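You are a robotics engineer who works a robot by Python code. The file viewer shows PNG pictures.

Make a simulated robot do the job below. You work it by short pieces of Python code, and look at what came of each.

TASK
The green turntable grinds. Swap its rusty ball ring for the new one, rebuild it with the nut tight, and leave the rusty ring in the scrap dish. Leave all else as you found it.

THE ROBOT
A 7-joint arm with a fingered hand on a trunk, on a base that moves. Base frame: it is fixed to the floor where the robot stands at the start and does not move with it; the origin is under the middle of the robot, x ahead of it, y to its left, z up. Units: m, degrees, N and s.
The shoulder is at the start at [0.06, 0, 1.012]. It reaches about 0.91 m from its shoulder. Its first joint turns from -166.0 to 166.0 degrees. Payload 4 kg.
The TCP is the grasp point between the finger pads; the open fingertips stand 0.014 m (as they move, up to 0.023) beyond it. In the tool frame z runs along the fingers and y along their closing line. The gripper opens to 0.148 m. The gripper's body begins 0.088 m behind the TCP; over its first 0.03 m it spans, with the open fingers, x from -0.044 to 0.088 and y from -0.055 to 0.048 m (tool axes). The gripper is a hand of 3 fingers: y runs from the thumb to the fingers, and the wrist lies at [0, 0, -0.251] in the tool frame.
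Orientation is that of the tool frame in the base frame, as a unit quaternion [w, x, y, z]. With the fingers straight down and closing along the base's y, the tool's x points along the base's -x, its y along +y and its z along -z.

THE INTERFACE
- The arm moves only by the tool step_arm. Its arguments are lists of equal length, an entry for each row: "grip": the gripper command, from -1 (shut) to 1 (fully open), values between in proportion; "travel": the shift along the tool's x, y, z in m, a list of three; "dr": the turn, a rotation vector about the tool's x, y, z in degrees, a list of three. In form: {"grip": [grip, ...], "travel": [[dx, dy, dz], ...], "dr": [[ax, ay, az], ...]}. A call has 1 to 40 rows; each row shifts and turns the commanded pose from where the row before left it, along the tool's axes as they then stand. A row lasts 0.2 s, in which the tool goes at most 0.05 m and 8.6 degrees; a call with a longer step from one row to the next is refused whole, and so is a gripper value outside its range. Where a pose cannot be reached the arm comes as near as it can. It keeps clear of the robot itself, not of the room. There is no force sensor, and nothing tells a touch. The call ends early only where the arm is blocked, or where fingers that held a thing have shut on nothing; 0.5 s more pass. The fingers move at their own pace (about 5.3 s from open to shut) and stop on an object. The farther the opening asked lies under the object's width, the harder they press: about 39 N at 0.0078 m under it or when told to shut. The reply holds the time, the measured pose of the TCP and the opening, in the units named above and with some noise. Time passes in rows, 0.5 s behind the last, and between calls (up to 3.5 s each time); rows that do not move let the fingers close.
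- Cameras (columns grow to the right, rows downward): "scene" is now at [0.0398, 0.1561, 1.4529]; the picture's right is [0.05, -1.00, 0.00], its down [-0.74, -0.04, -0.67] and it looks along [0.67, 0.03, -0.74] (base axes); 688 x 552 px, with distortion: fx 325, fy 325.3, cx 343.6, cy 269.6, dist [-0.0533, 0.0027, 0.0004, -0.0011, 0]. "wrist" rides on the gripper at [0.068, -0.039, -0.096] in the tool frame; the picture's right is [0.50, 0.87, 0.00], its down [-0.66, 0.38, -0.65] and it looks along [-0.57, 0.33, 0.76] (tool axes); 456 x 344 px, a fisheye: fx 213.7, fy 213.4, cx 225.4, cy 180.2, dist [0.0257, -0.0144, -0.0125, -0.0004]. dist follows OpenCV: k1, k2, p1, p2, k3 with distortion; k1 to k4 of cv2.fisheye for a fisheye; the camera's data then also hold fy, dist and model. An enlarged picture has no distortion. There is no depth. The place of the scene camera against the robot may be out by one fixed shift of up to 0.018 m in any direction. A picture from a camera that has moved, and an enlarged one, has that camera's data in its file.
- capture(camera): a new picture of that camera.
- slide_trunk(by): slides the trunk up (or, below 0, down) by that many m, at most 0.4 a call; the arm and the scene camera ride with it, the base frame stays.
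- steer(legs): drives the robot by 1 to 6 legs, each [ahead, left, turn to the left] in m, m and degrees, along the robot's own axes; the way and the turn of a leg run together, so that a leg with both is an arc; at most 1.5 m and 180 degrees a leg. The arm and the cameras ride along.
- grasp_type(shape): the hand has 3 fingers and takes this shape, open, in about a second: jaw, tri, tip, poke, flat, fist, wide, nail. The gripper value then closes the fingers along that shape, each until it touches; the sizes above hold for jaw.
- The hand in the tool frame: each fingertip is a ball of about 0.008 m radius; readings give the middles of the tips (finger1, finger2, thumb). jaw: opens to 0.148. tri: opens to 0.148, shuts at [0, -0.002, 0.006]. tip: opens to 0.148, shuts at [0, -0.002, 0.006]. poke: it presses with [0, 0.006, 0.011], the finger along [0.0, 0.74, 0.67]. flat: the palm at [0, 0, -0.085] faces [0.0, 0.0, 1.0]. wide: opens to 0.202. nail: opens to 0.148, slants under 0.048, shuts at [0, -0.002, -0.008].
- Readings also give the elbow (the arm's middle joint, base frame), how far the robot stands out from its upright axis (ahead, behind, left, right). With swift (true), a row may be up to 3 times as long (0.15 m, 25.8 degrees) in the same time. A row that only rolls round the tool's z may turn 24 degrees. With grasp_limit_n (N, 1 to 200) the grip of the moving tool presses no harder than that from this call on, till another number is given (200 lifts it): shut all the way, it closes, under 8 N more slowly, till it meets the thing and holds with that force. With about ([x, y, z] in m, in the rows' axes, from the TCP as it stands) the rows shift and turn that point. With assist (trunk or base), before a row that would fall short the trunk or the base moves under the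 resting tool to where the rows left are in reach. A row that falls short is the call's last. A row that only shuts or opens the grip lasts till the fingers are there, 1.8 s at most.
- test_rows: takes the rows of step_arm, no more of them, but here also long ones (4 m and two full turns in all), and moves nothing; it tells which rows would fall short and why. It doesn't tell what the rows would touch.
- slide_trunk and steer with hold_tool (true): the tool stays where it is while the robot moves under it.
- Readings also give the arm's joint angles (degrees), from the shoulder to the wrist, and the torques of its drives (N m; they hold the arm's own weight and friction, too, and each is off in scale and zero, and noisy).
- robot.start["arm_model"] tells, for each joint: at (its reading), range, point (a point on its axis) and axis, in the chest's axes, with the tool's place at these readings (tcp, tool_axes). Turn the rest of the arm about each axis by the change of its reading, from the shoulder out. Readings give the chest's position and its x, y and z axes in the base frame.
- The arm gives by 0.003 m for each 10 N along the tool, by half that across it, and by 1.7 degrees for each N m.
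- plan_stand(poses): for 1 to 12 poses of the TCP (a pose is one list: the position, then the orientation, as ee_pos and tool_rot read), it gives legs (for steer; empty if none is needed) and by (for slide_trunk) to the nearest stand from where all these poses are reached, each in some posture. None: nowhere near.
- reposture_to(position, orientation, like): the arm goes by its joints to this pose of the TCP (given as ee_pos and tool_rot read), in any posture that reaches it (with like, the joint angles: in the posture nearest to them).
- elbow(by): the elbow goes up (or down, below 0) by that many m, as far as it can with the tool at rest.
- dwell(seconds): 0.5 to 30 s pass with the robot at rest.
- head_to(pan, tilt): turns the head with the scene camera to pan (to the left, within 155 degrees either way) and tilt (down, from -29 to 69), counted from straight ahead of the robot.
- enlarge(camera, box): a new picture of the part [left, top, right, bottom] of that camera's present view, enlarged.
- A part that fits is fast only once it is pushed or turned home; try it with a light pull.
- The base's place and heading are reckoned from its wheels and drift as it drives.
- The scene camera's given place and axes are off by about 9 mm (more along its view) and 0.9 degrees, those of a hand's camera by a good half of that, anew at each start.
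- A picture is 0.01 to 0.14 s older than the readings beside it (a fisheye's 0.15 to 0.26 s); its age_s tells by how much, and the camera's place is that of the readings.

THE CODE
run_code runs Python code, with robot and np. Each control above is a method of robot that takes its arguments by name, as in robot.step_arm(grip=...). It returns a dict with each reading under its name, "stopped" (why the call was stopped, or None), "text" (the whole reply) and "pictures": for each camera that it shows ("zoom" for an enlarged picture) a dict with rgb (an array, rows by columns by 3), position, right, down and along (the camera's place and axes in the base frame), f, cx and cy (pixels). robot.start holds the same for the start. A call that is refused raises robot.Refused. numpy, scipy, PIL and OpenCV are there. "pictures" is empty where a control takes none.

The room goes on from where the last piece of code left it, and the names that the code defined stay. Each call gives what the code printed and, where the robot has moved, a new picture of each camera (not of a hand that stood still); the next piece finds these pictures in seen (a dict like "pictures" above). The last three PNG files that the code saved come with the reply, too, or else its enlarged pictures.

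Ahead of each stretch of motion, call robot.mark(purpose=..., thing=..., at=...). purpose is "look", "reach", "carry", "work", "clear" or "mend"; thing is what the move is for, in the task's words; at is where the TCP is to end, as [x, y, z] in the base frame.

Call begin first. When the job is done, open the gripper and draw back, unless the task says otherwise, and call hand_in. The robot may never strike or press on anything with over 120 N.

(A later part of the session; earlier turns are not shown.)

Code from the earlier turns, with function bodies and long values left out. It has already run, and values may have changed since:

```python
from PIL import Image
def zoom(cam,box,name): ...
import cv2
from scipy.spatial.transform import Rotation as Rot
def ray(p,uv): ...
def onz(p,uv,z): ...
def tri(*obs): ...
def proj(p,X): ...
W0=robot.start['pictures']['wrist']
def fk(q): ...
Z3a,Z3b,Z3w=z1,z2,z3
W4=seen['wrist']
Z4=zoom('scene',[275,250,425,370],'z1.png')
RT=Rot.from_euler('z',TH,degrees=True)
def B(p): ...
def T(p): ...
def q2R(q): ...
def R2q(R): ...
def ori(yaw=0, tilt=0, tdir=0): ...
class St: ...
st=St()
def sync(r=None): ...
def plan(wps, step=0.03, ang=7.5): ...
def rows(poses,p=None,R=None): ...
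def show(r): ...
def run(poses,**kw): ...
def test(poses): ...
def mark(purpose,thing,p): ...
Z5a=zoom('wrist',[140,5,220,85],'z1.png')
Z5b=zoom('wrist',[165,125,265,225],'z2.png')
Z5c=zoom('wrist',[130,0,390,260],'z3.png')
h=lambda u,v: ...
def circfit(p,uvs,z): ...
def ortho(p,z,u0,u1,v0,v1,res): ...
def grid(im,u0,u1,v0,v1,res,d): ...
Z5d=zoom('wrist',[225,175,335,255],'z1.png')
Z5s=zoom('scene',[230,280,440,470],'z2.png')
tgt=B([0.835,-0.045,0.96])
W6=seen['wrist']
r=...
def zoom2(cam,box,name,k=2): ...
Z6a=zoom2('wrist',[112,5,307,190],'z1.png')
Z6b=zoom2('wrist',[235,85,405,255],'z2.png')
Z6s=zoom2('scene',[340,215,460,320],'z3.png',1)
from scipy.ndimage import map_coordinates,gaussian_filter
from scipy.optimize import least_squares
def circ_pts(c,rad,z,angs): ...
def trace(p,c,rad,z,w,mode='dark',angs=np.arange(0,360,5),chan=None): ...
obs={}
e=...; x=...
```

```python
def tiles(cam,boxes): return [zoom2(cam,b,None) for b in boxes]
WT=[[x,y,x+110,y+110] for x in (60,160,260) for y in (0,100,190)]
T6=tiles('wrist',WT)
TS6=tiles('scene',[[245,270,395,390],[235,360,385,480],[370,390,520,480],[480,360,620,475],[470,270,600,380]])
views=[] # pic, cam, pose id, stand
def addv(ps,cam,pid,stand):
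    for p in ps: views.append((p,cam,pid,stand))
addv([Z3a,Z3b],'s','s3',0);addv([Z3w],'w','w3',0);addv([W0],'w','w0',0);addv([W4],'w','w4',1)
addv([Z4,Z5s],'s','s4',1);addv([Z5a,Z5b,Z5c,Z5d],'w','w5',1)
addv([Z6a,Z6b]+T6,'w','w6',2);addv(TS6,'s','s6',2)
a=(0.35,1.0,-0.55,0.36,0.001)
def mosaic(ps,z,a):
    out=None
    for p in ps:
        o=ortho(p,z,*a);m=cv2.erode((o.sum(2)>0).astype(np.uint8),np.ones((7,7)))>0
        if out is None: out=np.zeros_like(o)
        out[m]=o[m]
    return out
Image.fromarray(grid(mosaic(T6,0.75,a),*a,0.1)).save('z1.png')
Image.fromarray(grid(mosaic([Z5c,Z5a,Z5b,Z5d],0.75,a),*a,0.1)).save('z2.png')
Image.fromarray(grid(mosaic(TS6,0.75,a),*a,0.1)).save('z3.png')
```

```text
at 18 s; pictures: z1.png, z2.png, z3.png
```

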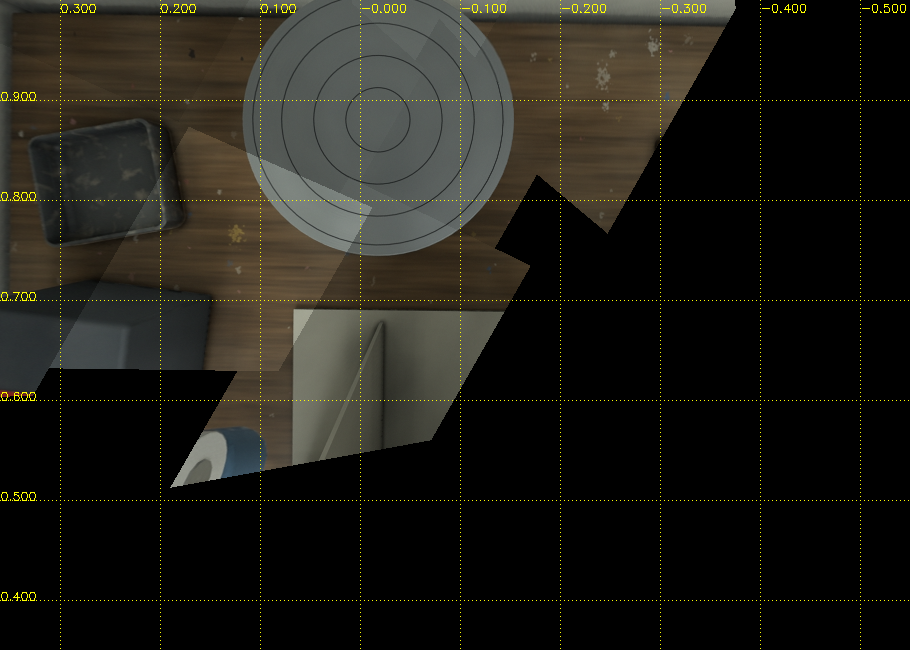

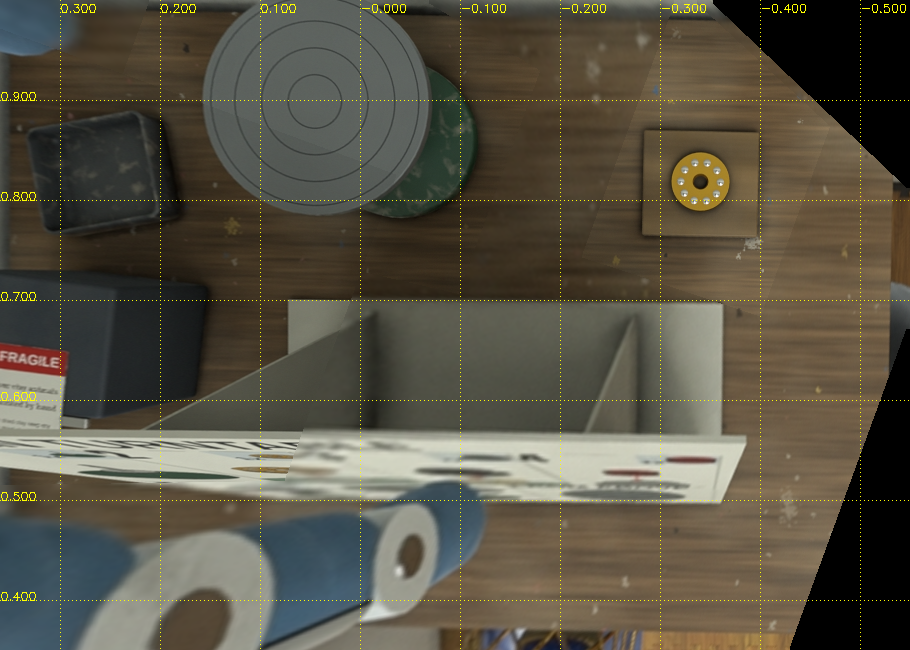

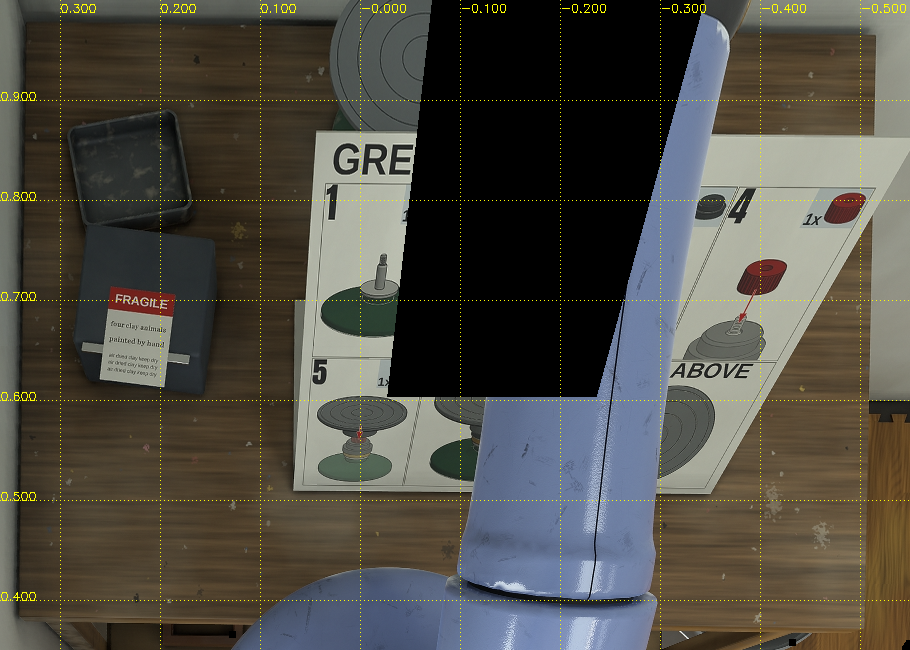

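```python
def px2T(x,y): return (1.0-y*0.001,0.36-x*0.001)
spots=[px2T(*p) for p in [(238,231),(196,52),(188,101),(304,53),(318,70),(604,77),(607,107),(655,48),(534,59),(240,270),(218,188),(127,80),(752,246),(843,254),(820,196),(803,388),(772,500),(821,534),(757,619),(625,585),(447,550),(230,510),(275,490),(66,482),(88,562),(112,490),(146,447),(144,608),(177,613),(208,598),(808,73),(675,535),(618,263),(488,268),(340,276),(225,342),(655,93),(728,575)]]
def patch(p,c,half,res=0.0005,z=0.75):
    o=ortho(p,z,c[0]-half,c[0]+half-1e-9,c[1]-half,c[1]+half-1e-9,res)
    if (o.sum(2)==0).any(): return None
    o=np.log(o.astype(np.float32)+8)
    return cv2.GaussianBlur(o,(0,0),2.0)-cv2.GaussianBlur(o,(0,0),12)
def resol(p,c,z=0.75):
    a=proj(p,[B([c[0],c[1],z]),B([c[0]+0.001,c[1],z]),B([c[0],c[1]+0.001,z])])
    return np.linalg.svd(a[1:]-a[0])[1][-1]
def match_all(views,spots,thr=0.72):
    OB=[]
    for si,c in enumerate(spots):
        cand=[]
        for vi,(p,cam,pid,stand) in enumerate(views):
            if (B([c[0],c[1],.75])-p['position'])@p['along']<0.03: continue
            big=patch(p,c,0.026)
            if big is not None and resol(p,c)>0.25: cand.append((vi,big))
        best=[]
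        for vi,big in cand:
            n=big.shape[0]//2;tpl=big[n-26:n+26,n-26:n+26];res=[]
            for vj,b2 in cand:
                m=cv2.matchTemplate(b2,tpl,cv2.TM_CCOEFF_NORMED);_,mx,_,(x,y)=cv2.minMaxLoc(m)
                if mx>thr and 0<x<m.shape[1]-1 and 0<y<m.shape[0]-1:
                    dx=0.5*(m[y,x-1]-m[y,x+1])/(m[y,x-1]-2*mx+m[y,x+1]);dy=0.5*(m[y-1,x]-m[y+1,x])/(m[y-1,x]-2*mx+m[y+1,x])
                    X=B([c[0]-(y+dy-(n-26))*0.0005,c[1]-(x+dx-(n-26))*0.0005,0.75])
                    res.append((si,vj,proj(views[vj][0],X)[0],mx))
            d={}
            for o in res:
                k=views[o[1]][2]
                if k not in d or o[3]>d[k][3]: d[k]=o
            res=list(d.values())
            if sum(o[3] for o in res)>sum(o[3] for o in best): best=res
        if len(best)>=2: OB+=best
    return OB
OB=match_all(views,spots)
from collections import Counter
print(len(OB),Counter(views[o[1]][2] for o in OB))
def corr(p,m,pv=None,sd=None):
    R=np.array([p['right'],p['down'],p['along']],float).T
    U,_,Vt=np.linalg.svd(R);R=U@Vt
    pos=np.array(p['position'],float)+R@m[:3];R=R@Rot.from_rotvec(m[3:]).as_matrix()
    if pv is not None: pos=pos+pv[:3];R=Rot.from_rotvec(pv[3:]).as_matrix()@R
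    if sd is not None:
        Rz=Rot.from_rotvec([0,0,sd[2]]).as_matrix();c0=np.array([0.12,-0.02,0]);pos=Rz@(pos-c0)+c0+[sd[0],sd[1],0];R=Rz@R
    q=dict(p);q['position']=pos;q['right'],q['down'],q['along']=R.T;return q
def vidx(p): return [i for i,v in enumerate(views) if v[0] is p][0]
XO=[('pc',Z5b,h(441,563)),('pc',Z6a,h(488,629)),('pc',Z4,(531,131)),('pc',Z3a,(509,148)),
    ('bx',Z5d,h(455,408)),('bx',Z5s,(333,116)),('bx',Z6b,h(510,473)),
    ('TL',Z3b,(209,85)),('TL',Z3w,(337,344)),('TL',Z5s,(417,36)),('TL',Z5d,h(803,768)),
    ('TR',Z3b,(511,58)),('TR',Z3w,(68,298)),('TR',Z5c,h(367,277))]
def BA(OB,XO,ref,verbose=True):
    pids=sorted({v[2] for v in views});sts=[s for s in sorted({v[3] for v in views}) if s!=ref];sis=sorted({o[0] for o in OB});xs=sorted({o[0] for o in XO})
    x0=np.r_[np.zeros(12+6*len(pids)+3*len(sts)),0.75,np.array([B([*spots[s],0])[:2] for s in sis]).ravel(),np.array([tri(*[(o[1],o[2]) for o in XO if o[0]==n])[0] for n in xs]).ravel()]
    ob=[(sis.index(o[0]),o[1],o[2]) for o in OB]+[(len(sis)+xs.index(o[0]),vidx(o[1]),o[2]) for o in XO]
    dc=[]
    for k,vi,uv in ob:
        p=views[vi][0];d=ray(p,uv)[1];dc.append(np.linalg.solve(np.array([p['right'],p['down'],p['along']]).T,d))
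    dc=np.array(dc);dc/=np.linalg.norm(dc,axis=1)[:,None]
    kk=np.array([o[0] for o in ob]);pi=np.array([pids.index(views[o[1]][2]) for o in ob])
    rep=[[v for v in views if v[2]==q][0] for q in pids]
    def un(x):
        i=12+6*len(pids);j=i+3*len(sts);k=j+1+2*len(sis)
        return x[:6],x[6:12],x[12:i].reshape(-1,6),x[i:j].reshape(-1,3),x[j],np.r_[np.c_[x[j+1:k].reshape(-1,2),np.full(len(sis),x[j])],x[k:].reshape(-1,3)]
    def f(x):
        mw,ms,pv,sd,zt,X=un(x)
        cs=[corr(v[0],mw if v[1]=='w' else ms,pv[i],sd[sts.index(v[3])] if v[3]!=ref else None) for i,v in enumerate(rep)]
        pos=np.array([c['position'] for c in cs]);Rm=np.array([[c['right'],c['down'],c['along']] for c in cs])
        d=np.einsum('nij,nj->ni',Rm[pi],X[kk]-pos[pi]);d/=np.linalg.norm(d,axis=1)[:,None]
        e=(d-dc)/0.0012;n2=(e**2).sum(1,keepdims=True);e=e*np.sqrt(4*np.log1p(n2/4)/(n2+1e-12))
        return np.r_[e.ravel(),mw[:3]/0.004,mw[3:]/0.008,ms[:3]/0.012,ms[3:]/0.012,(pv[:,:3]/0.0008).ravel(),(pv[:,3:]/0.002).ravel(),(sd/[0.005,0.005,0.008]).ravel()]
    s=least_squares(f,x0,x_scale=0.001)
    mw,ms,pv,sd,zt,X=un(s.x);C=np.sqrt(np.diag(np.linalg.inv(s.jac.T@s.jac)))
    if verbose:
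        print('wrist',mw[:3],np.degrees(mw[3:]),'+-',C[:3],np.degrees(C[3:6]));print('scene',ms[:3],np.degrees(ms[3:]));print('stands',sts,sd,'zt',zt,C[12+6*len(pids)+3*len(sts)])
        print({n:T(X[len(sis)+i]) for i,n in enumerate(xs)});print('res',np.percentile(np.linalg.norm(s.fun[:3*len(ob)].reshape(-1,3),axis=1),[50,80,95]))
        print({q:(np.round(pv[i,:3]*1000,1),np.round(np.degrees(pv[i,3:]),2)) for i,q in enumerate(pids)})
    return dict(mw=mw,ms=ms,pv=dict(zip(pids,pv)),sd=dict(zip(sts,sd)),zt=zt,X=dict(zip(sis+xs,X)))
cal=BA(OB,XO,2)
```

```text
125 Counter({'s3': 25, 's6': 22, 's4': 20, 'w5': 17, 'w3': 15, 'w6': 11, 'w4': 9, 'w0': 6})
wrist [0.0034 0.0025 0.0054] [0.1947 0.4624 0.05  ] +- [0.0028 0.0033 0.0033] [0.1038 0.1707 0.2042]
scene [-0.0002 -0.0114 -0.0203] [-0.3632  0.0384 -0.1396]
stands [0, 1] [[-0.0011  0.0008 -0.0004]
 [-0.0002  0.0005 -0.0023]] zt 0.758258016401182 0.004218927526161603
{'TL': array([0.6507, 0.0652, 1.0236]), 'TR': array([ 0.6459, -0.3554,  1.0241]), 'bx': array([0.7044, 0.1434, 0.8308]), 'pc': array([ 0.8469, -0.0462,  0.8618])}
res [0.266  0.4882 1.9361]
{'s3': (array([ 0. , -0.1,  0.2]), array([-0.04, -0.04, -0.03])), 's4': (array([ 0. , -0. , -0.1]), array([0.  , 0.03, 0.05])), 's6': (array([-0.1,  0.1,  0. ]), array([ 0.03,  0.02, -0.02])), 'w0': (array([-0.1,  0.3,  0. ]), array([ 0.06, -0.  ,  0.01])), 'w3': (array([ 0. , -0.2,  0.1]), array([-0.05, -0.01,  0.02])), 'w4': (array([0.4, 0. , 0.3]), array([ 0.07, -0.07, -0.03])), 'w5': (array([-0.5,  0. ,  0.1]), array([-0.07,  0.12, -0.03])), 'w6': (array([ 0.1, -0.1, -0.7]), array([-0.07, -0.08,  0.05]))}
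at 18 s; pictures: none, as the robot has not moved
```

```python
def tipsB(r): return np.array(r['ee_pos'])+q2R(r['tool_rot']).apply(r['fingertips'])
def ball(p,X,rad):
    d=X-p['position'];D=np.linalg.norm(d);d/=D
    a=np.cross(d,[0,0.3,1]);a/=np.linalg.norm(a);b=np.cross(d,a);t=np.linspace(0,2*np.pi,60)
    return proj(p,X+rad/np.sqrt(1-(rad/D)**2)*(np.outer(np.cos(t),a)+np.outer(np.sin(t),b)))
def draw(im,uv,col,k=1):
    for u,v in uv:
        if abs(u)<5000 and abs(v)<5000: cv2.circle(im,(int(round((u+.5)*k-.5)),int(round((v+.5)*k-.5))),1,col,-1)
r6=st.r;ims=[];FT6=[]
for X in tipsB(r6):
    u,v=proj(W6,X)[0];u=min(max(u,38),456-38);v=min(max(v,38),344-38)
    p=zoom2('wrist',[u-38,v-38,u+38,v+38],None);im=p['rgb'].copy();FT6.append(p)
    draw(im,ball(p,X,0.008),(255,0,0));draw(im,ball(corr(p,cal['mw']),X,0.008),(0,255,0));ims.append(im)
Image.fromarray(np.hstack(ims)).save('z1.png')
```

```text
at 18 s; pictures: z1.png
```

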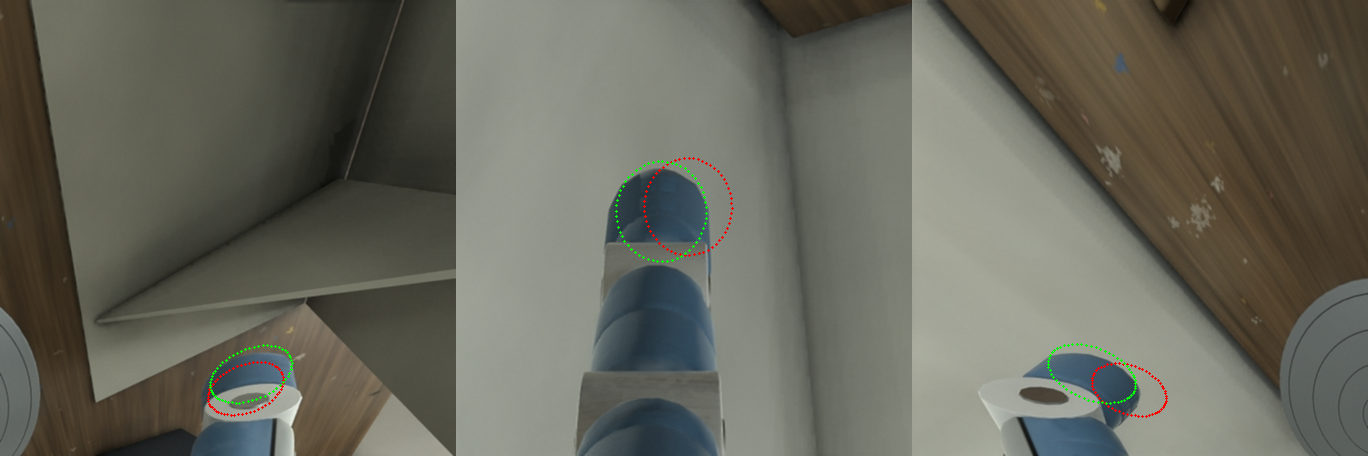

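```python
sil=[[(209,385),(222,365),(245,355),(270,353),(288,361),(293,372)],[(152,205),(162,187),(180,175),(202,169),(224,175),(242,189),(251,210)],[(121,377),(135,360),(165,353),(195,358),(218,374),(227,395),(221,414)]]
def tipres(mw,rad=0.0085):
    o=[]
    for p,X,s in zip(FT6,tipsB(r6),sil):
        q=corr(p,mw)
        for uv in s:
            a,d=ray(q,uv);o.append(np.linalg.norm(np.cross(X-a,d))-rad)
    return np.array(o)
print(tipres(cal['mw'])*1000)
EXTRA=[lambda mw: tipres(mw)/0.0012]
import inspect
_ls=least_squares
def least_squares_x(f,x0,**kw): return _ls(lambda x: np.r_[f(x),np.concatenate([e(x[:6]) for e in EXTRA])],x0,**kw)
def BAx(*a,**k):
    global least_squares
    least_squares=least_squares_x
    try: return BA(*a,**k)
    finally: least_squares=_ls
cal=BAx(OB,XO,2);print(tipres(cal['mw'])*1000)
cw=lambda p: corr(p,cal['mw'])
cs=lambda p: corr(p,cal['ms'])
zp=cal['X']['pc'][2]
print(circfit(cw(Z6a),[h(170,530),h(793,550),h(465,218),h(495,856)],zp-0.001))
print('rim thickness check',[ (dz,circfit(cw(Z5b),[h(104,525),h(775,530),h(450,781),h(430,281)],zp)[0],T(onz(cw(Z5b),h(430,281),zp)),T(onz(cw(Z5b),h(430,271),zp-dz))) for dz in (0.005,0.008)])
```

```text
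[-0.2247 -1.0273 -2.2238 -2.1817 -1.0302  0.1112  0.9762  0.1074 -1.1775
 -1.7504 -1.8549 -1.0721 -0.3448  2.8406 -0.3401 -2.636  -2.1969 -1.0417
  0.8933  3.9094]
wrist [0.0041 0.     0.005 ] [0.1586 0.4017 0.1222] +- [0.0006 0.0005 0.0005] [0.0979 0.1249 0.1345]
scene [-0.0001 -0.01   -0.021 ] [-0.3719  0.0894 -0.0646]
stands [0, 1] [[-0.0014  0.0004 -0.0004]
 [-0.0006  0.0004 -0.0023]] zt 0.7566589000649312 0.0013665241858334526
{'TL': array([0.6493, 0.0644, 1.0223]), 'TR': array([ 0.6439, -0.3568,  1.0227]), 'bx': array([0.7031, 0.1426, 0.8293]), 'pc': array([ 0.8456, -0.0475,  0.8603])}
res [0.2648 0.4915 1.982 ]
{'s3': (array([ 0. , -0. ,  0.2]), array([-0.04, -0.04, -0.03])), 's4': (array([ 0.1, -0. , -0.1]), array([-0.  ,  0.02,  0.05])), 's6': (array([-0.1,  0. ,  0. ]), array([ 0.03,  0.03, -0.02])), 'w0': (array([-0.1,  0.3, -0. ]), array([0.06, 0.  , 0.01])), 'w3': (array([ 0. , -0.3,  0.1]), array([-0.05, -0.01,  0.02])), 'w4': (array([ 0.5, -0.1,  0.4]), array([ 0.05, -0.08, -0.04])), 'w5': (array([-0.6,  0.1,  0.2]), array([-0.07,  0.14, -0.03])), 'w6': (array([ 0.2, -0.1, -0.7]), array([-0.07, -0.08,  0.04]))}
[-0.6449  0.1167 -0.2525 -0.2364  0.062   0.3749  1.0052  0.8283  0.2442
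  0.1819  0.0702  0.3588  0.3448  1.9867  0.2726 -0.3068  0.3604  0.4115
  0.4526  1.9981]
(array([ 0.8455, -0.0469]), np.float64(0.1717), 5e-05)
rim thickness check [(0.005, array([ 0.8469, -0.0464]), array([ 0.8172, -0.1262,  0.8603]), array([ 0.8176, -0.1257,  0.8553])), (0.008, array([ 0.8469, -0.0464]), array([ 0.8172, -0.1262,  0.8603]), array([ 0.8185, -0.1239,  0.8523]))]
at 18 s; pictures: none, as the robot has not moved
```

```python
def intool(p,r):
    R=q2R(r['tool_rot']).inv();q=dict(p);q['position']=R.apply(p['position']-np.array(r['ee_pos']))
    for k in('right','down','along'): q[k]=R.apply(p[k])
    return q
WTool=intool(cw(W6),r6);print(WTool['position'],WTool['along'])
def onx(p,uv,x):
    o,d=ray(p,uv);return o+d*(x-o[0])/d[0]
for nm,a_,b_ in (('wide',(17,123),(24,177)),('jaw',(74.5,118.5),(58,171))):
    print(nm,onx(WTool,a_,0.0105),onx(WTool,b_,0.012))
Image.fromarray(W6['rgb']).resize((1368,1032),Image.LANCZOS).save('w.png')
```

```text
[ 0.0665 -0.0349 -0.0921] [-0.563   0.3294  0.758 ]
wide [ 0.0105 -0.097  -0.0368] [ 0.012  -0.0731 -0.0577]
jaw [ 0.0105 -0.0761 -0.0191] [ 0.012  -0.064  -0.0494]
at 18 s; pictures: w.png
```

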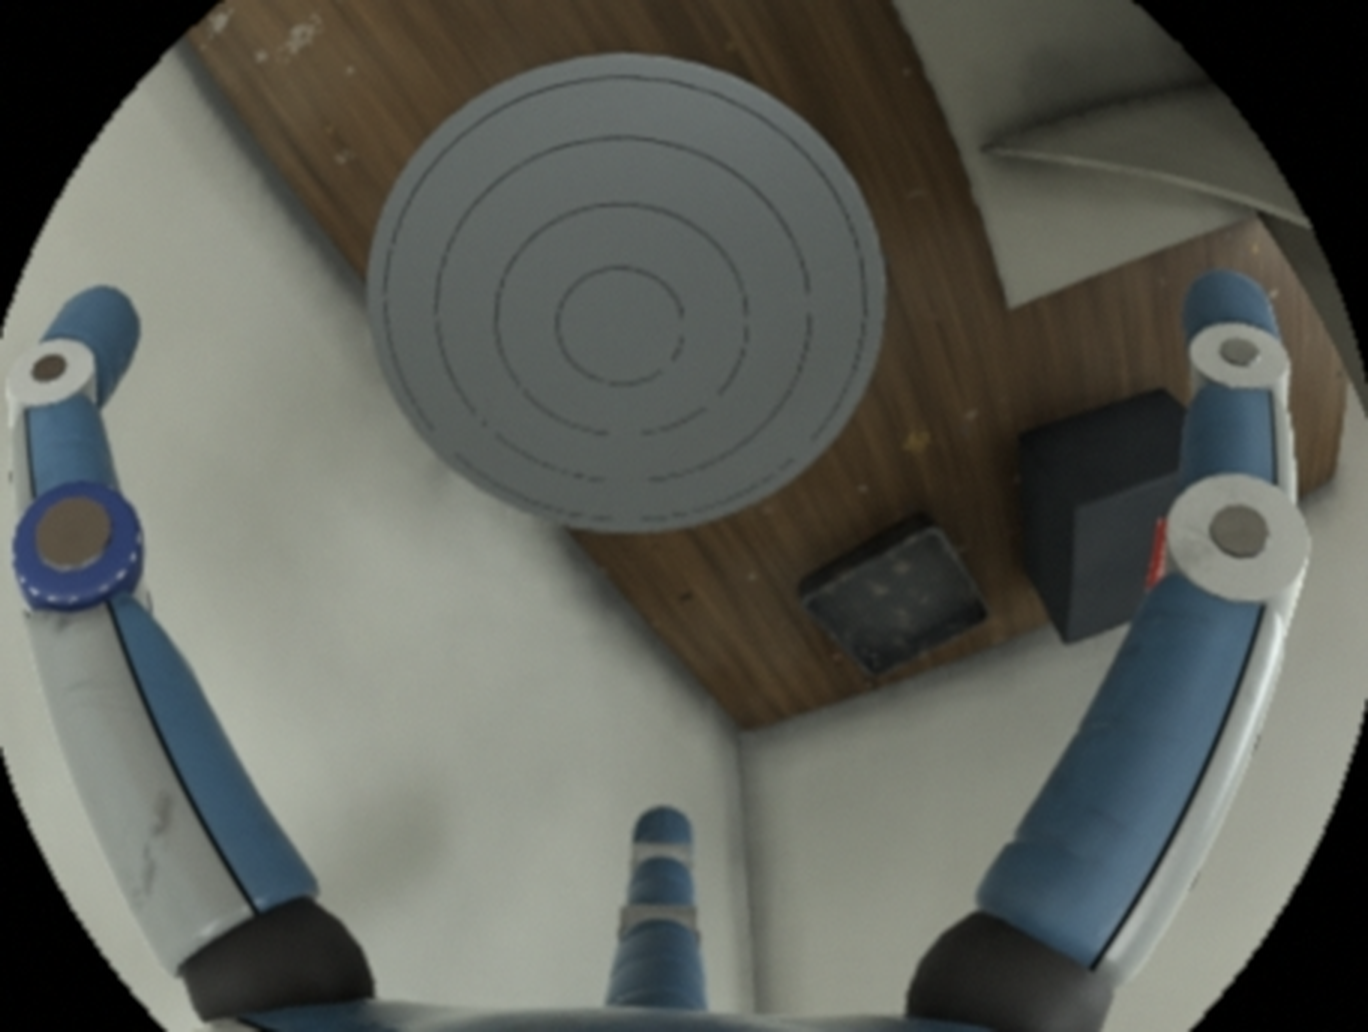

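```python
st.p=st.p+np.array([-0.0006,0.0014,0])   # commanded pose as the robot reports it
st.R=Rot.from_rotvec(np.radians([0.1,0.15,0.15]))*st.R
C=np.array([0.8455,-0.047])
tgt=B([*C,0.848]);mark('reach','platter',tgt)
P=plan([(B([*C,0.90]),ori(30),0.92,0.022),(tgt,ori(30),0.92,0.014)])
test(P);r=run(P)
```

```text
every row is in reach
fingertips at the last pose, as now bent (base frame): [[0.735, 0.057, 0.86], [0.885, 0.175, 0.86], [0.911, -0.013, 0.862]]
t 20.2 stopped None T [ 0.8464 -0.0472  0.8476] err [ 0.0009 -0.0001 -0.0004] rot err [-0.14 -0.29 -0.29] w 0.1937
  q [2.0, 77.3, 4.0, 35.5, -4.4, 67.1, -119.2] tq [0.38, -22.4, -0.16, -5.8, 0.12, -0.04, 0.0] trunk [-0.587, 0.003] tips [[0.0914, 0.0529, -0.009], [-0.0908, 0.054, -0.0087], [-0.0001, -0.1053, -0.0102]]
at 20 s; pictures: scene, wrist
```

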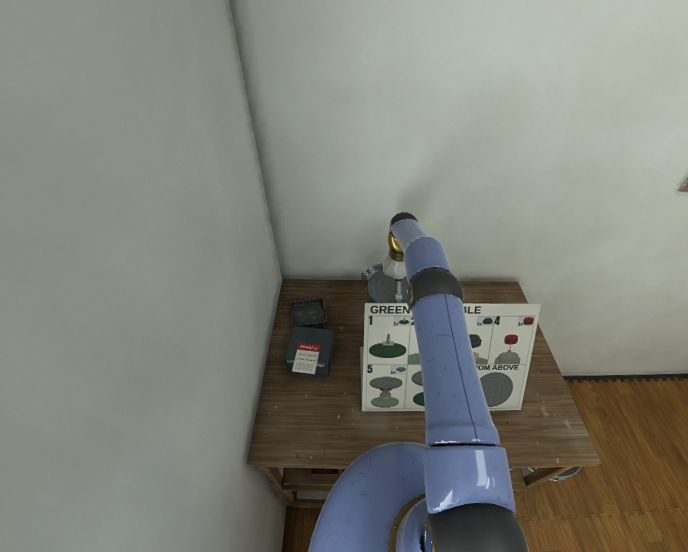

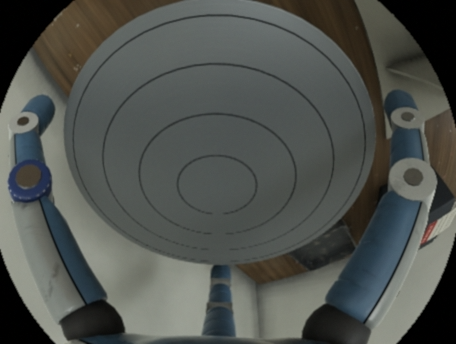

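```python
W7=seen['wrist'];r7=st.r
Z7=zoom2('wrist',[95,50,345,265],'z1.png')
Z7s=zoom2('scene',[345,235,465,335],'z2.png',1)
def platter_fit(p,c,z,D=None):
    q=cw(p);uv=trace(q,c,0.0607,z,0.005)
    zs=np.array([z-0.01,z+0.01]);f=[circfit(q,uv,zz) for zz in zs]
    if D is None: return circfit(q,uv,z)
    zz=zs[0]+(D-f[0][1])/(f[1][1]-f[0][1])*0.02
    return zz,circfit(q,uv,zz)
for z in (0.857,0.860,0.863): print(z,platter_fit(Z6a,C,z),platter_fit(Z7,C,z))
```

```text
0.857 (array([ 0.8464, -0.0463]), np.float64(0.1226), 3e-05) (array([ 0.8472, -0.0447]), np.float64(0.1267), 0.00026)
0.86 (array([ 0.8456, -0.0472]), np.float64(0.1208), 3e-05) (array([ 0.8459, -0.0467]), np.float64(0.1225), 3e-05)
0.863 (array([ 0.8448, -0.0481]), np.float64(0.1189), 3e-05) (array([ 0.8444, -0.0491]), np.float64(0.118), 3e-05)
at 20 s; pictures: z1.png, z2.png
```

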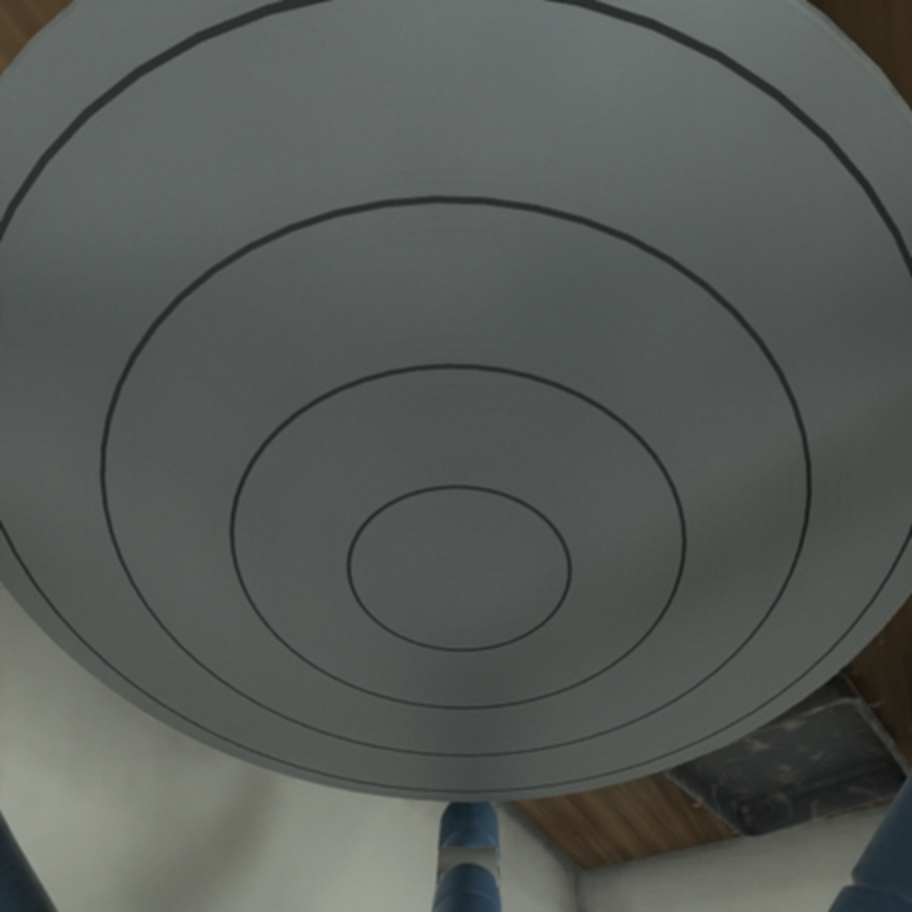

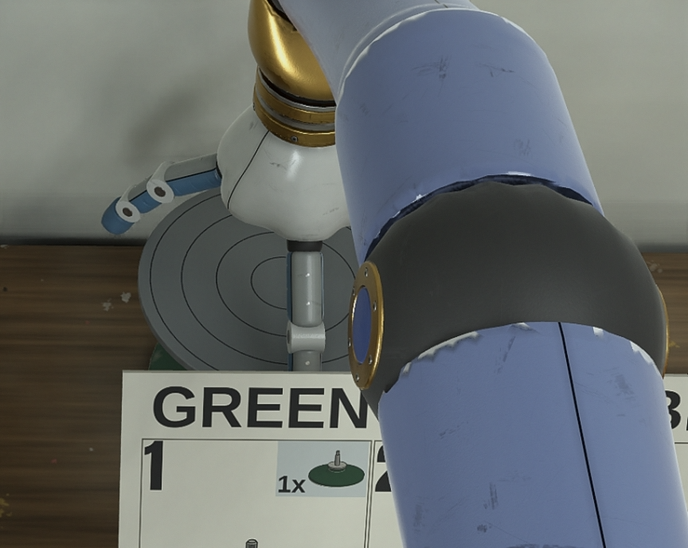

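```python
C=np.array([0.845,-0.048])
mark('reach','platter',B([*C,0.848]))
r=run([(B([*C,0.848]),ori(30),0.85),(B([*C,0.848]),ori(30),-1)],grasp_limit_n=30);rg=r
mark('carry','platter',B([*C,0.866]))
r=run(plan([(B([*C,0.866]),None,None,0.0045)]))
```

```text
t 22.0 stopped None T [ 0.8449 -0.0475  0.8474] err [-0.0001  0.0005 -0.0006] rot err [-0.14 -0.29 -0.29] w 0.1721
  q [2.1, 77.0, 4.0, 36.0, -4.4, 66.9, -119.3] tq [0.28, -19.43, -0.31, -4.81, 0.01, 0.55, 0.0] trunk [-0.587, 0.003] tips [[0.0791, 0.0456, -0.0022], [-0.0743, 0.0436, 0.001], [0.0, -0.09, 0.0]]
t 23.3 stopped None T [ 0.8455 -0.0486  0.8651] err [ 0.0006 -0.0005 -0.0009] rot err [-0.14 -0.29 -0.18] w 0.1679
  q [2.2, 74.8, 4.1, 37.4, -4.4, 67.6, -119.2] tq [0.03, -25.15, 0.17, -7.6, 0.12, 0.15, -0.02] trunk [-0.587, 0.003] tips [[0.0791, 0.0456, -0.0022], [-0.0743, 0.0436, 0.001], [-0.0001, -0.0909, -0.0001]]
at 23 s; pictures: scene, wrist
```

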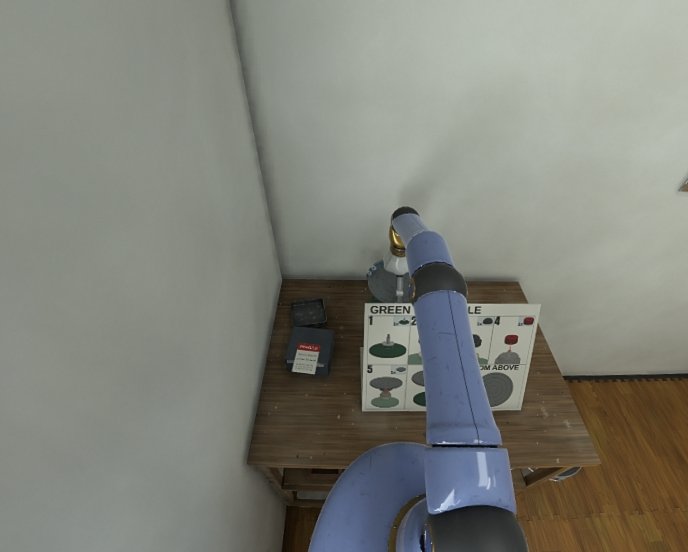

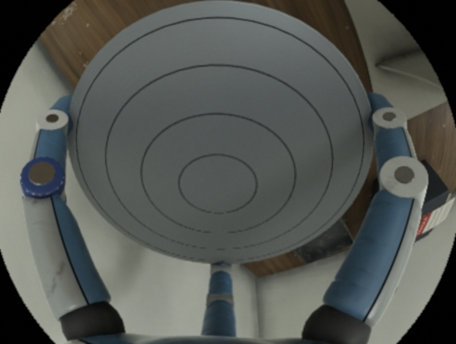

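```python
Z8=zoom2('wrist',[95,50,345,265],None);print(platter_fit(Z8,C,0.879,0.1195))
print('label low',[T(onz(cs(Z5s),uv,0.83)) for uv in ((219,228),(280,235))],'FL',T(onz(cs(Z5s),(90,487),0.757)))
PP=np.array([0.447,0.2])
def smooth(wps,step=0.032,ang=7.5,ease=3,rnd=0.03):
    # rounded path through waypoints with eased ends
    fine=[(st.p.copy(),st.R,st.g)]+plan(wps,step=0.002,ang=0.5)
    X=np.array([f[0] for f in fine]);n=len(X);k=max(1,int(rnd/0.002));k=min(k,n-1)
    Xp=np.r_[2*X[0]-X[k:0:-1],X,2*X[-1]-X[-2:-k-2:-1]];w=np.hanning(2*k+1);w/=w.sum()
    X=np.c_[[np.convolve(Xp[:,i],w,'valid') for i in range(3)]].T
    ds=[max(np.linalg.norm(X[i+1]-X[i])/step,np.degrees((fine[i][1].inv()*fine[i+1][1]).magnitude())/ang,1e-9) for i in range(n-1)]
    s=np.r_[0,np.cumsum(ds)];m=int(np.ceil(s[-1]+ease-1))+1
    v=np.array([min(1,(i+1)/(ease+0.5),(m-i)/(ease+0.5)) for i in range(m)])
    while v.sum()<s[-1]: m+=1;v=np.array([min(1,(i+1)/(ease+0.5),(m-i)/(ease+0.5)) for i in range(m)])
    out=[]
    for si in np.cumsum(v)/v.sum()*s[-1]:
        j=min(np.interp(si,s,np.arange(n)),n-1-1e-9);i=int(j);t=j-i
        out.append((X[i]*(1-t)+X[i+1]*t,fine[i][1]*Rot.from_rotvec((fine[i][1].inv()*fine[i+1][1]).as_rotvec()*t),fine[i+1][2]))
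    return out
mark('carry','platter',B([*PP,0.785]))
P=plan([(B([*C,0.90]),None,None,0.009)]);p_=st.p;st.p=P[-1][0]
P+=smooth([(B([0.815,-0.01,1.03]),None),(B([0.77,0.05,1.09]),None),(B([0.60,0.14,1.09]),None),(B([0.47,0.2,1.03]),None),(B([*PP,0.93]),None),(B([*PP,0.825]),None)],step=0.028)
st.p=p_
print(len(P));test(P[:40])
```

```text
(np.float64(0.8778294314381271), (array([ 0.8439, -0.0464]), np.float64(0.1195), 0.00016))
label low [array([0.5747, 0.2472, 0.83  ]), array([0.5675, 0.1888, 0.83  ])] FL [0.3725 0.342  0.757 ]
35
every row is in reach
fingertips at the last pose, as now bent (base frame): [[0.324, 0.249, 0.826], [0.446, 0.342, 0.823], [0.47, 0.19, 0.824]]
at 23 s; pictures: scene, wrist, 097_zoom.png
```

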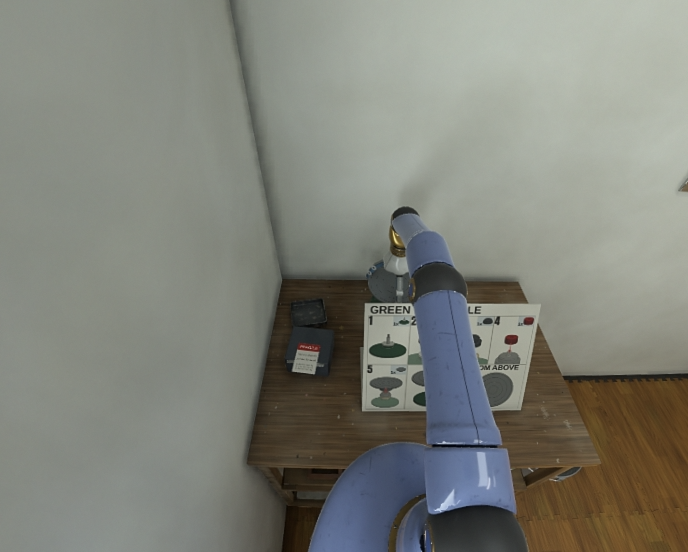

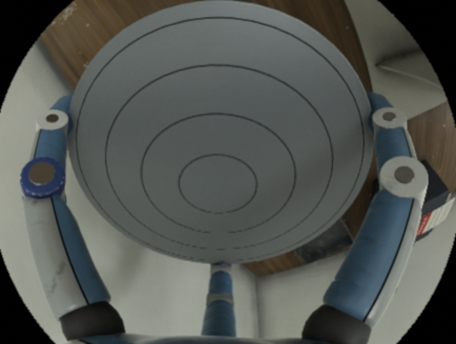

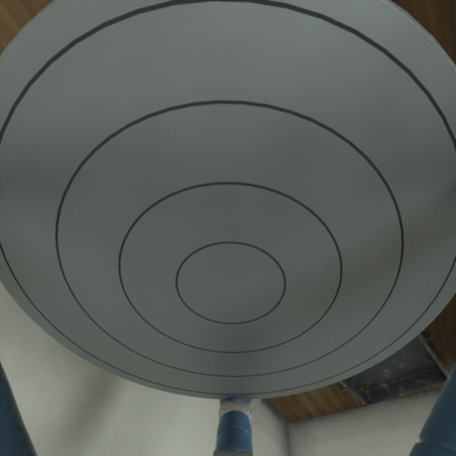

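```python
def platter_inhand():
    z=zoom2('wrist',[95,50,345,265],None);e=T(st.r['ee_pos'])
    q=cw(z);uv=trace(q,e[:2],0.0597,e[2]+0.0127,0.006)
    rays=np.array([ray(q,u)[1] for u in uv]);o=q['position']
    def f(x):
        n=np.array([x[3],x[4],1.]);c=x[:3];X=o+rays*(((c-o)@n)/(rays@n))[:,None];return np.linalg.norm(X-c,axis=1)-0.05975
    s=_ls(f,np.r_[B(e+[0,0,0.013]),0,0],loss='soft_l1',f_scale=1e-4).x
    return T(s[:3])-e,np.degrees(T([s[3],s[4],0])[:2])
d0=platter_inhand();print(d0)
r=run(P[:4]);d1=platter_inhand();print(d1)
if abs(d1[0][2]-d0[0][2])<0.001:
    r=run(P[4:]);print(platter_inhand())
Z9s=zoom2('scene',[355,265,435,330],'z1.png',1)
```

```text
(array([-0.0015,  0.002 ,  0.0125]), array([ 0.0235, -0.447 ]))
t 24.6 stopped None T [ 0.8456 -0.0485  0.8995] err [ 0.0007 -0.0004 -0.0005] rot err [ 0.   -0.36 -0.18] w 0.1679
  q [2.4, 71.3, 4.3, 38.4, -4.5, 70.1, -119.2] tq [0.25, -25.13, 0.12, -7.98, 0.11, 0.11, -0.03] trunk [-0.587, 0.003] tips [[0.0791, 0.0456, -0.0022], [-0.075, 0.0435, 0.0011], [-0.0001, -0.0909, -0.0001]]
(array([-0.0008,  0.0002,  0.0122]), array([-0.1359, -0.2576]))
t 31.2 stopped None T [0.4472 0.2004 0.823 ] err [ 0.0001  0.0004 -0.002 ] rot err [-0.14 -0.29 -0.18] w 0.167
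  q [-40.4, 40.6, 3.6, 128.4, -13.7, 11.3, -63.2] tq [0.26, -15.32, -0.06, -2.56, 0.09, -0.01, 0.0] trunk [-0.587, 0.003] tips [[0.0798, 0.0452, -0.0011], [-0.0763, 0.0421, 0.0021], [0.0001, -0.0923, -0.0008]]
(array([-0.0012,  0.0003,  0.0105]), array([-0.0115, -0.2936]))
at 31 s; pictures: scene, wrist, z1.png
```

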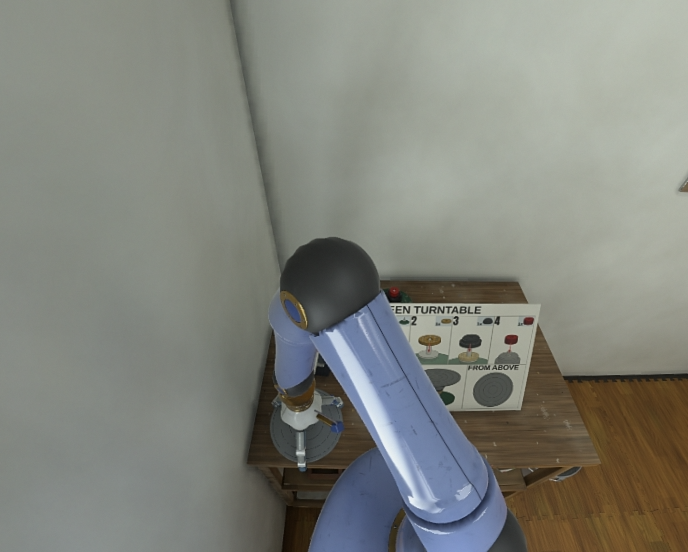

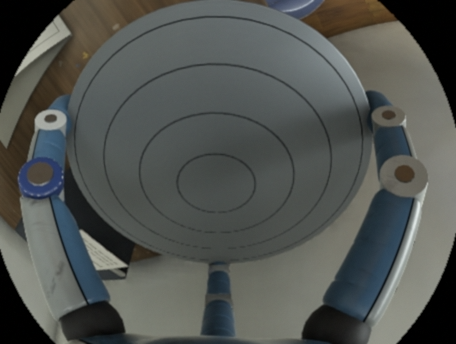

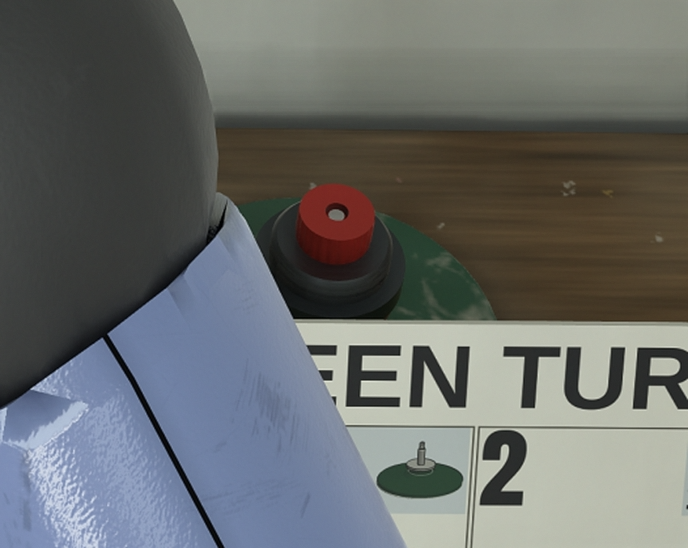

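```python
Z9s=zoom2('scene',[368,272,422,315],None)
q=cs(Z9s)
# tie the scene camera to the hand's measure through the platter's centre seen earlier from this stand
print(T(onz(cs(Z6s),(316,374),0.862)))
im=cv2.resize(Z9s['rgb'],None,fx=2,fy=2,interpolation=cv2.INTER_CUBIC);im=(255*(im/255.)**0.6).astype(np.uint8)
Image.fromarray(im[250:950,300:1100]).save('z2.png')
for z,d in ((0.849,0.028),(0.832,0.028),(0.830,0.044),(0.818,0.054)):
    draw(im,proj(q,circ_pts(C,d/2,z,np.arange(0,360,6))),(0,255,0),2)
Image.fromarray(im[250:950,300:1100]).save('z1.png')
```

```text
[ 0.844  -0.0471  0.862 ]
at 31 s; pictures: z2.png, z1.png
```

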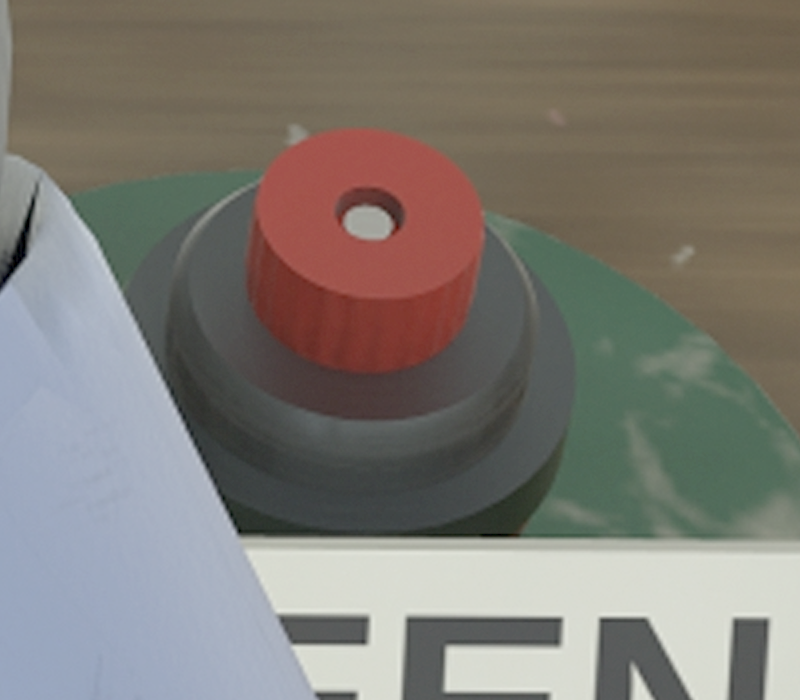

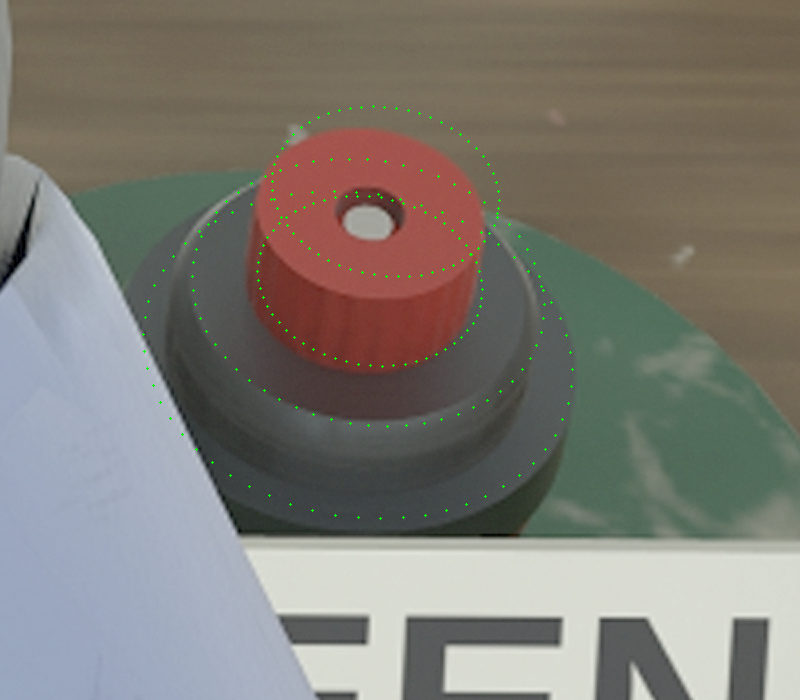

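```python
mark('carry','platter',B([*PP,0.790]))
r=run(plan([(B([*PP,0.798]),None,None,0.01),(B([*PP,0.790]),None,None,0.003)]))
print(platter_inhand())
```

```text
t 32.6 stopped None T [0.446  0.2021 0.7903] err [-0.0013  0.0019  0.0003] rot err [-0.14 -0.29 -0.18] w 0.1671
  q [-41.8, 46.5, 2.0, 126.5, -14.3, 7.2, -62.4] tq [0.9, -14.71, -0.33, -2.15, 0.05, -0.14, -0.05] trunk [-0.587, 0.003] tips [[0.0794, 0.0459, -0.0012], [-0.0763, 0.0421, 0.0017], [0.0001, -0.0923, -0.0008]]
(array([ 0.0006, -0.0015,  0.0115]), array([-0.0428, -0.2941]))
at 33 s; pictures: scene, wrist, 109_zoom.png
```

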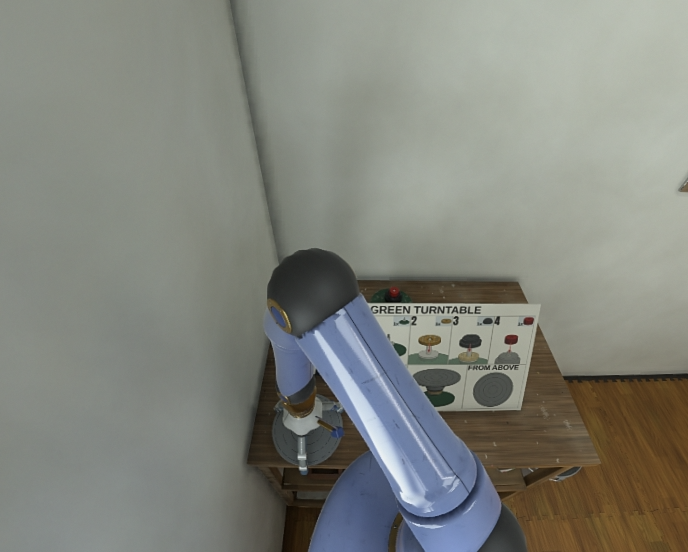

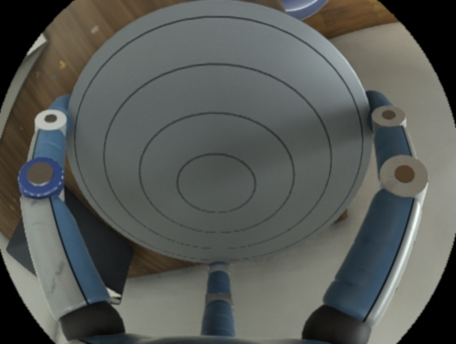

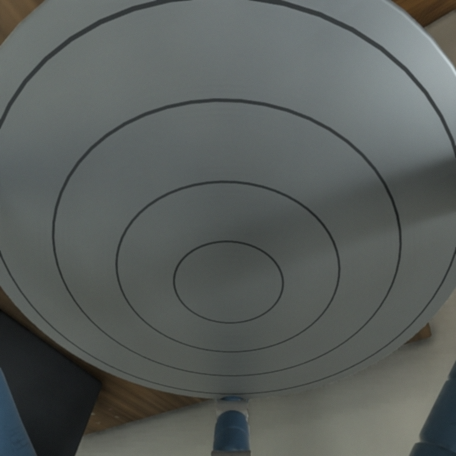

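```python
def camR(p):
    R=np.array([p['right'],p['down'],p['along']],float).T;U,_,Vt=np.linalg.svd(R);return Rot.from_matrix(U@Vt)
MO=[]
def addmo(p,r):
    R=q2R(r['tool_rot']).inv();MO.append((R.apply(p['position']-np.array(r['ee_pos'])),R*camR(p)))
addmo(W0,robot.start);addmo(W6,r6);addmo(W7,r7);addmo(seen['wrist'],st.r)
for m in MO: print(m[0],m[1].as_rotvec(degrees=True))
print(T(seen['wrist']['position']))
r=run(plan([(B([*PP,0.7875]),None,None,0.0015)]))
p=robot.capture(camera='wrist')['pictures']['wrist'];print(T(p['position']));addmo(p,r)
print(platter_inhand())
```

```text
[ 0.0668 -0.0388 -0.0963] [-36.9602 -21.4008  57.3092]
[ 0.0674 -0.0401 -0.0959] [-36.9298 -21.5124  57.454 ]
[ 0.0676 -0.039  -0.0968] [-37.0166 -21.3398  57.4261]
[ 0.0665 -0.0403 -0.0956] [-37.0024 -21.3038  57.3592]
[0.4079 0.1344 0.8859]
t 33.3 stopped None T [0.4461 0.202  0.7899] err [-0.0012  0.0018  0.0024] rot err [-0.36 -0.37 -0.29] w 0.1671
  q [-41.9, 46.6, 1.9, 126.3, -14.3, 7.5, -62.3] tq [0.71, -12.95, -1.05, -0.81, 0.05, 0.32, -0.04] trunk [-0.587, 0.003] tips [[0.0794, 0.0459, -0.0012], [-0.076, 0.0429, 0.0007], [0.0001, -0.0923, -0.0008]]
[0.4083 0.1341 0.886 ]
(array([ 0.001 , -0.0022,  0.0121]), array([0.1157, 0.208 ]))
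at 33 s; pictures: scene, wrist, 113_zoom.png
```

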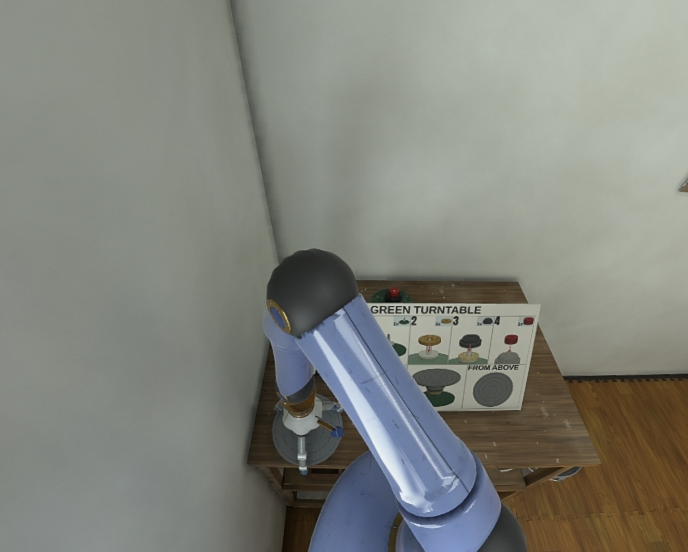

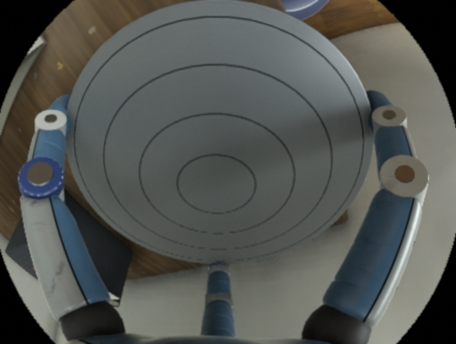

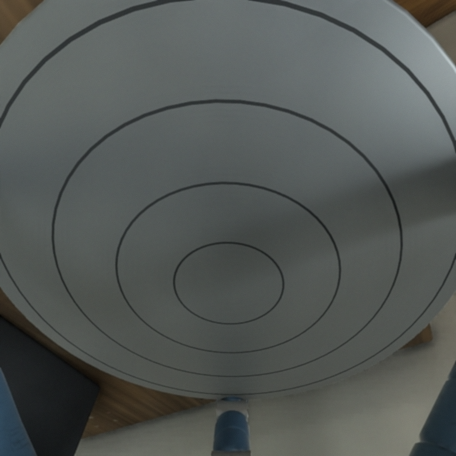

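```python
G=lambda w: float(2*w/0.202-1)
mark('clear','platter',B([*PP,0.83]))
r=run([(B([*PP,0.789]),ori(30),0.9),(B([*PP,0.797]),ori(30),0.9),(B([*PP,0.812]),ori(30),0.9),(B([*PP,0.835]),ori(30),0.9)])
Z10=zoom2('wrist',[100,10,330,230],None);print(platter_fit(Z10,PP,0.802,0.1195))
tgt=B([*C,0.895]);mark('reach','nut',B([*C,0.8475]))
P=smooth([(B([0.46,0.2,0.90]),ori(0),G(0.044)),(B([0.72,0.19,0.93]),ori(-130)),(B([0.80,0.08,0.93]),ori(-195)),(tgt,ori(-250))],step=0.026,ang=13)
print(len(P));test(P)
try: r=run(P)
except robot.Refused as e: print(e)
```

```text
t 34.6 stopped None T [0.446  0.1999 0.8339] err [-0.001  -0.0002 -0.0011] rot err [-0.1  -0.4  -0.29] w 0.1927
  q [-39.6, 38.6, 4.4, 129.1, -14.3, 12.7, -62.8] tq [0.57, -12.74, 0.45, -2.39, 0.19, 0.14, -0.06] trunk [-0.587, 0.003] tips [[0.0917, 0.0523, -0.0101], [-0.0904, 0.0508, -0.0082], [-0.001, -0.1053, -0.0101]]
(np.float64(0.8039796954314721), (array([0.447 , 0.2006]), np.float64(0.1195), 9e-05))
27
every row is in reach
fingertips at the last pose, as now bent (base frame): [[0.839, -0.034, 0.904], [0.756, 0.127, 0.902], [0.935, 0.121, 0.904]]
row 3 steps farther than a row can; nothing moved
at 35 s; pictures: scene, wrist, 116_zoom.png
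```

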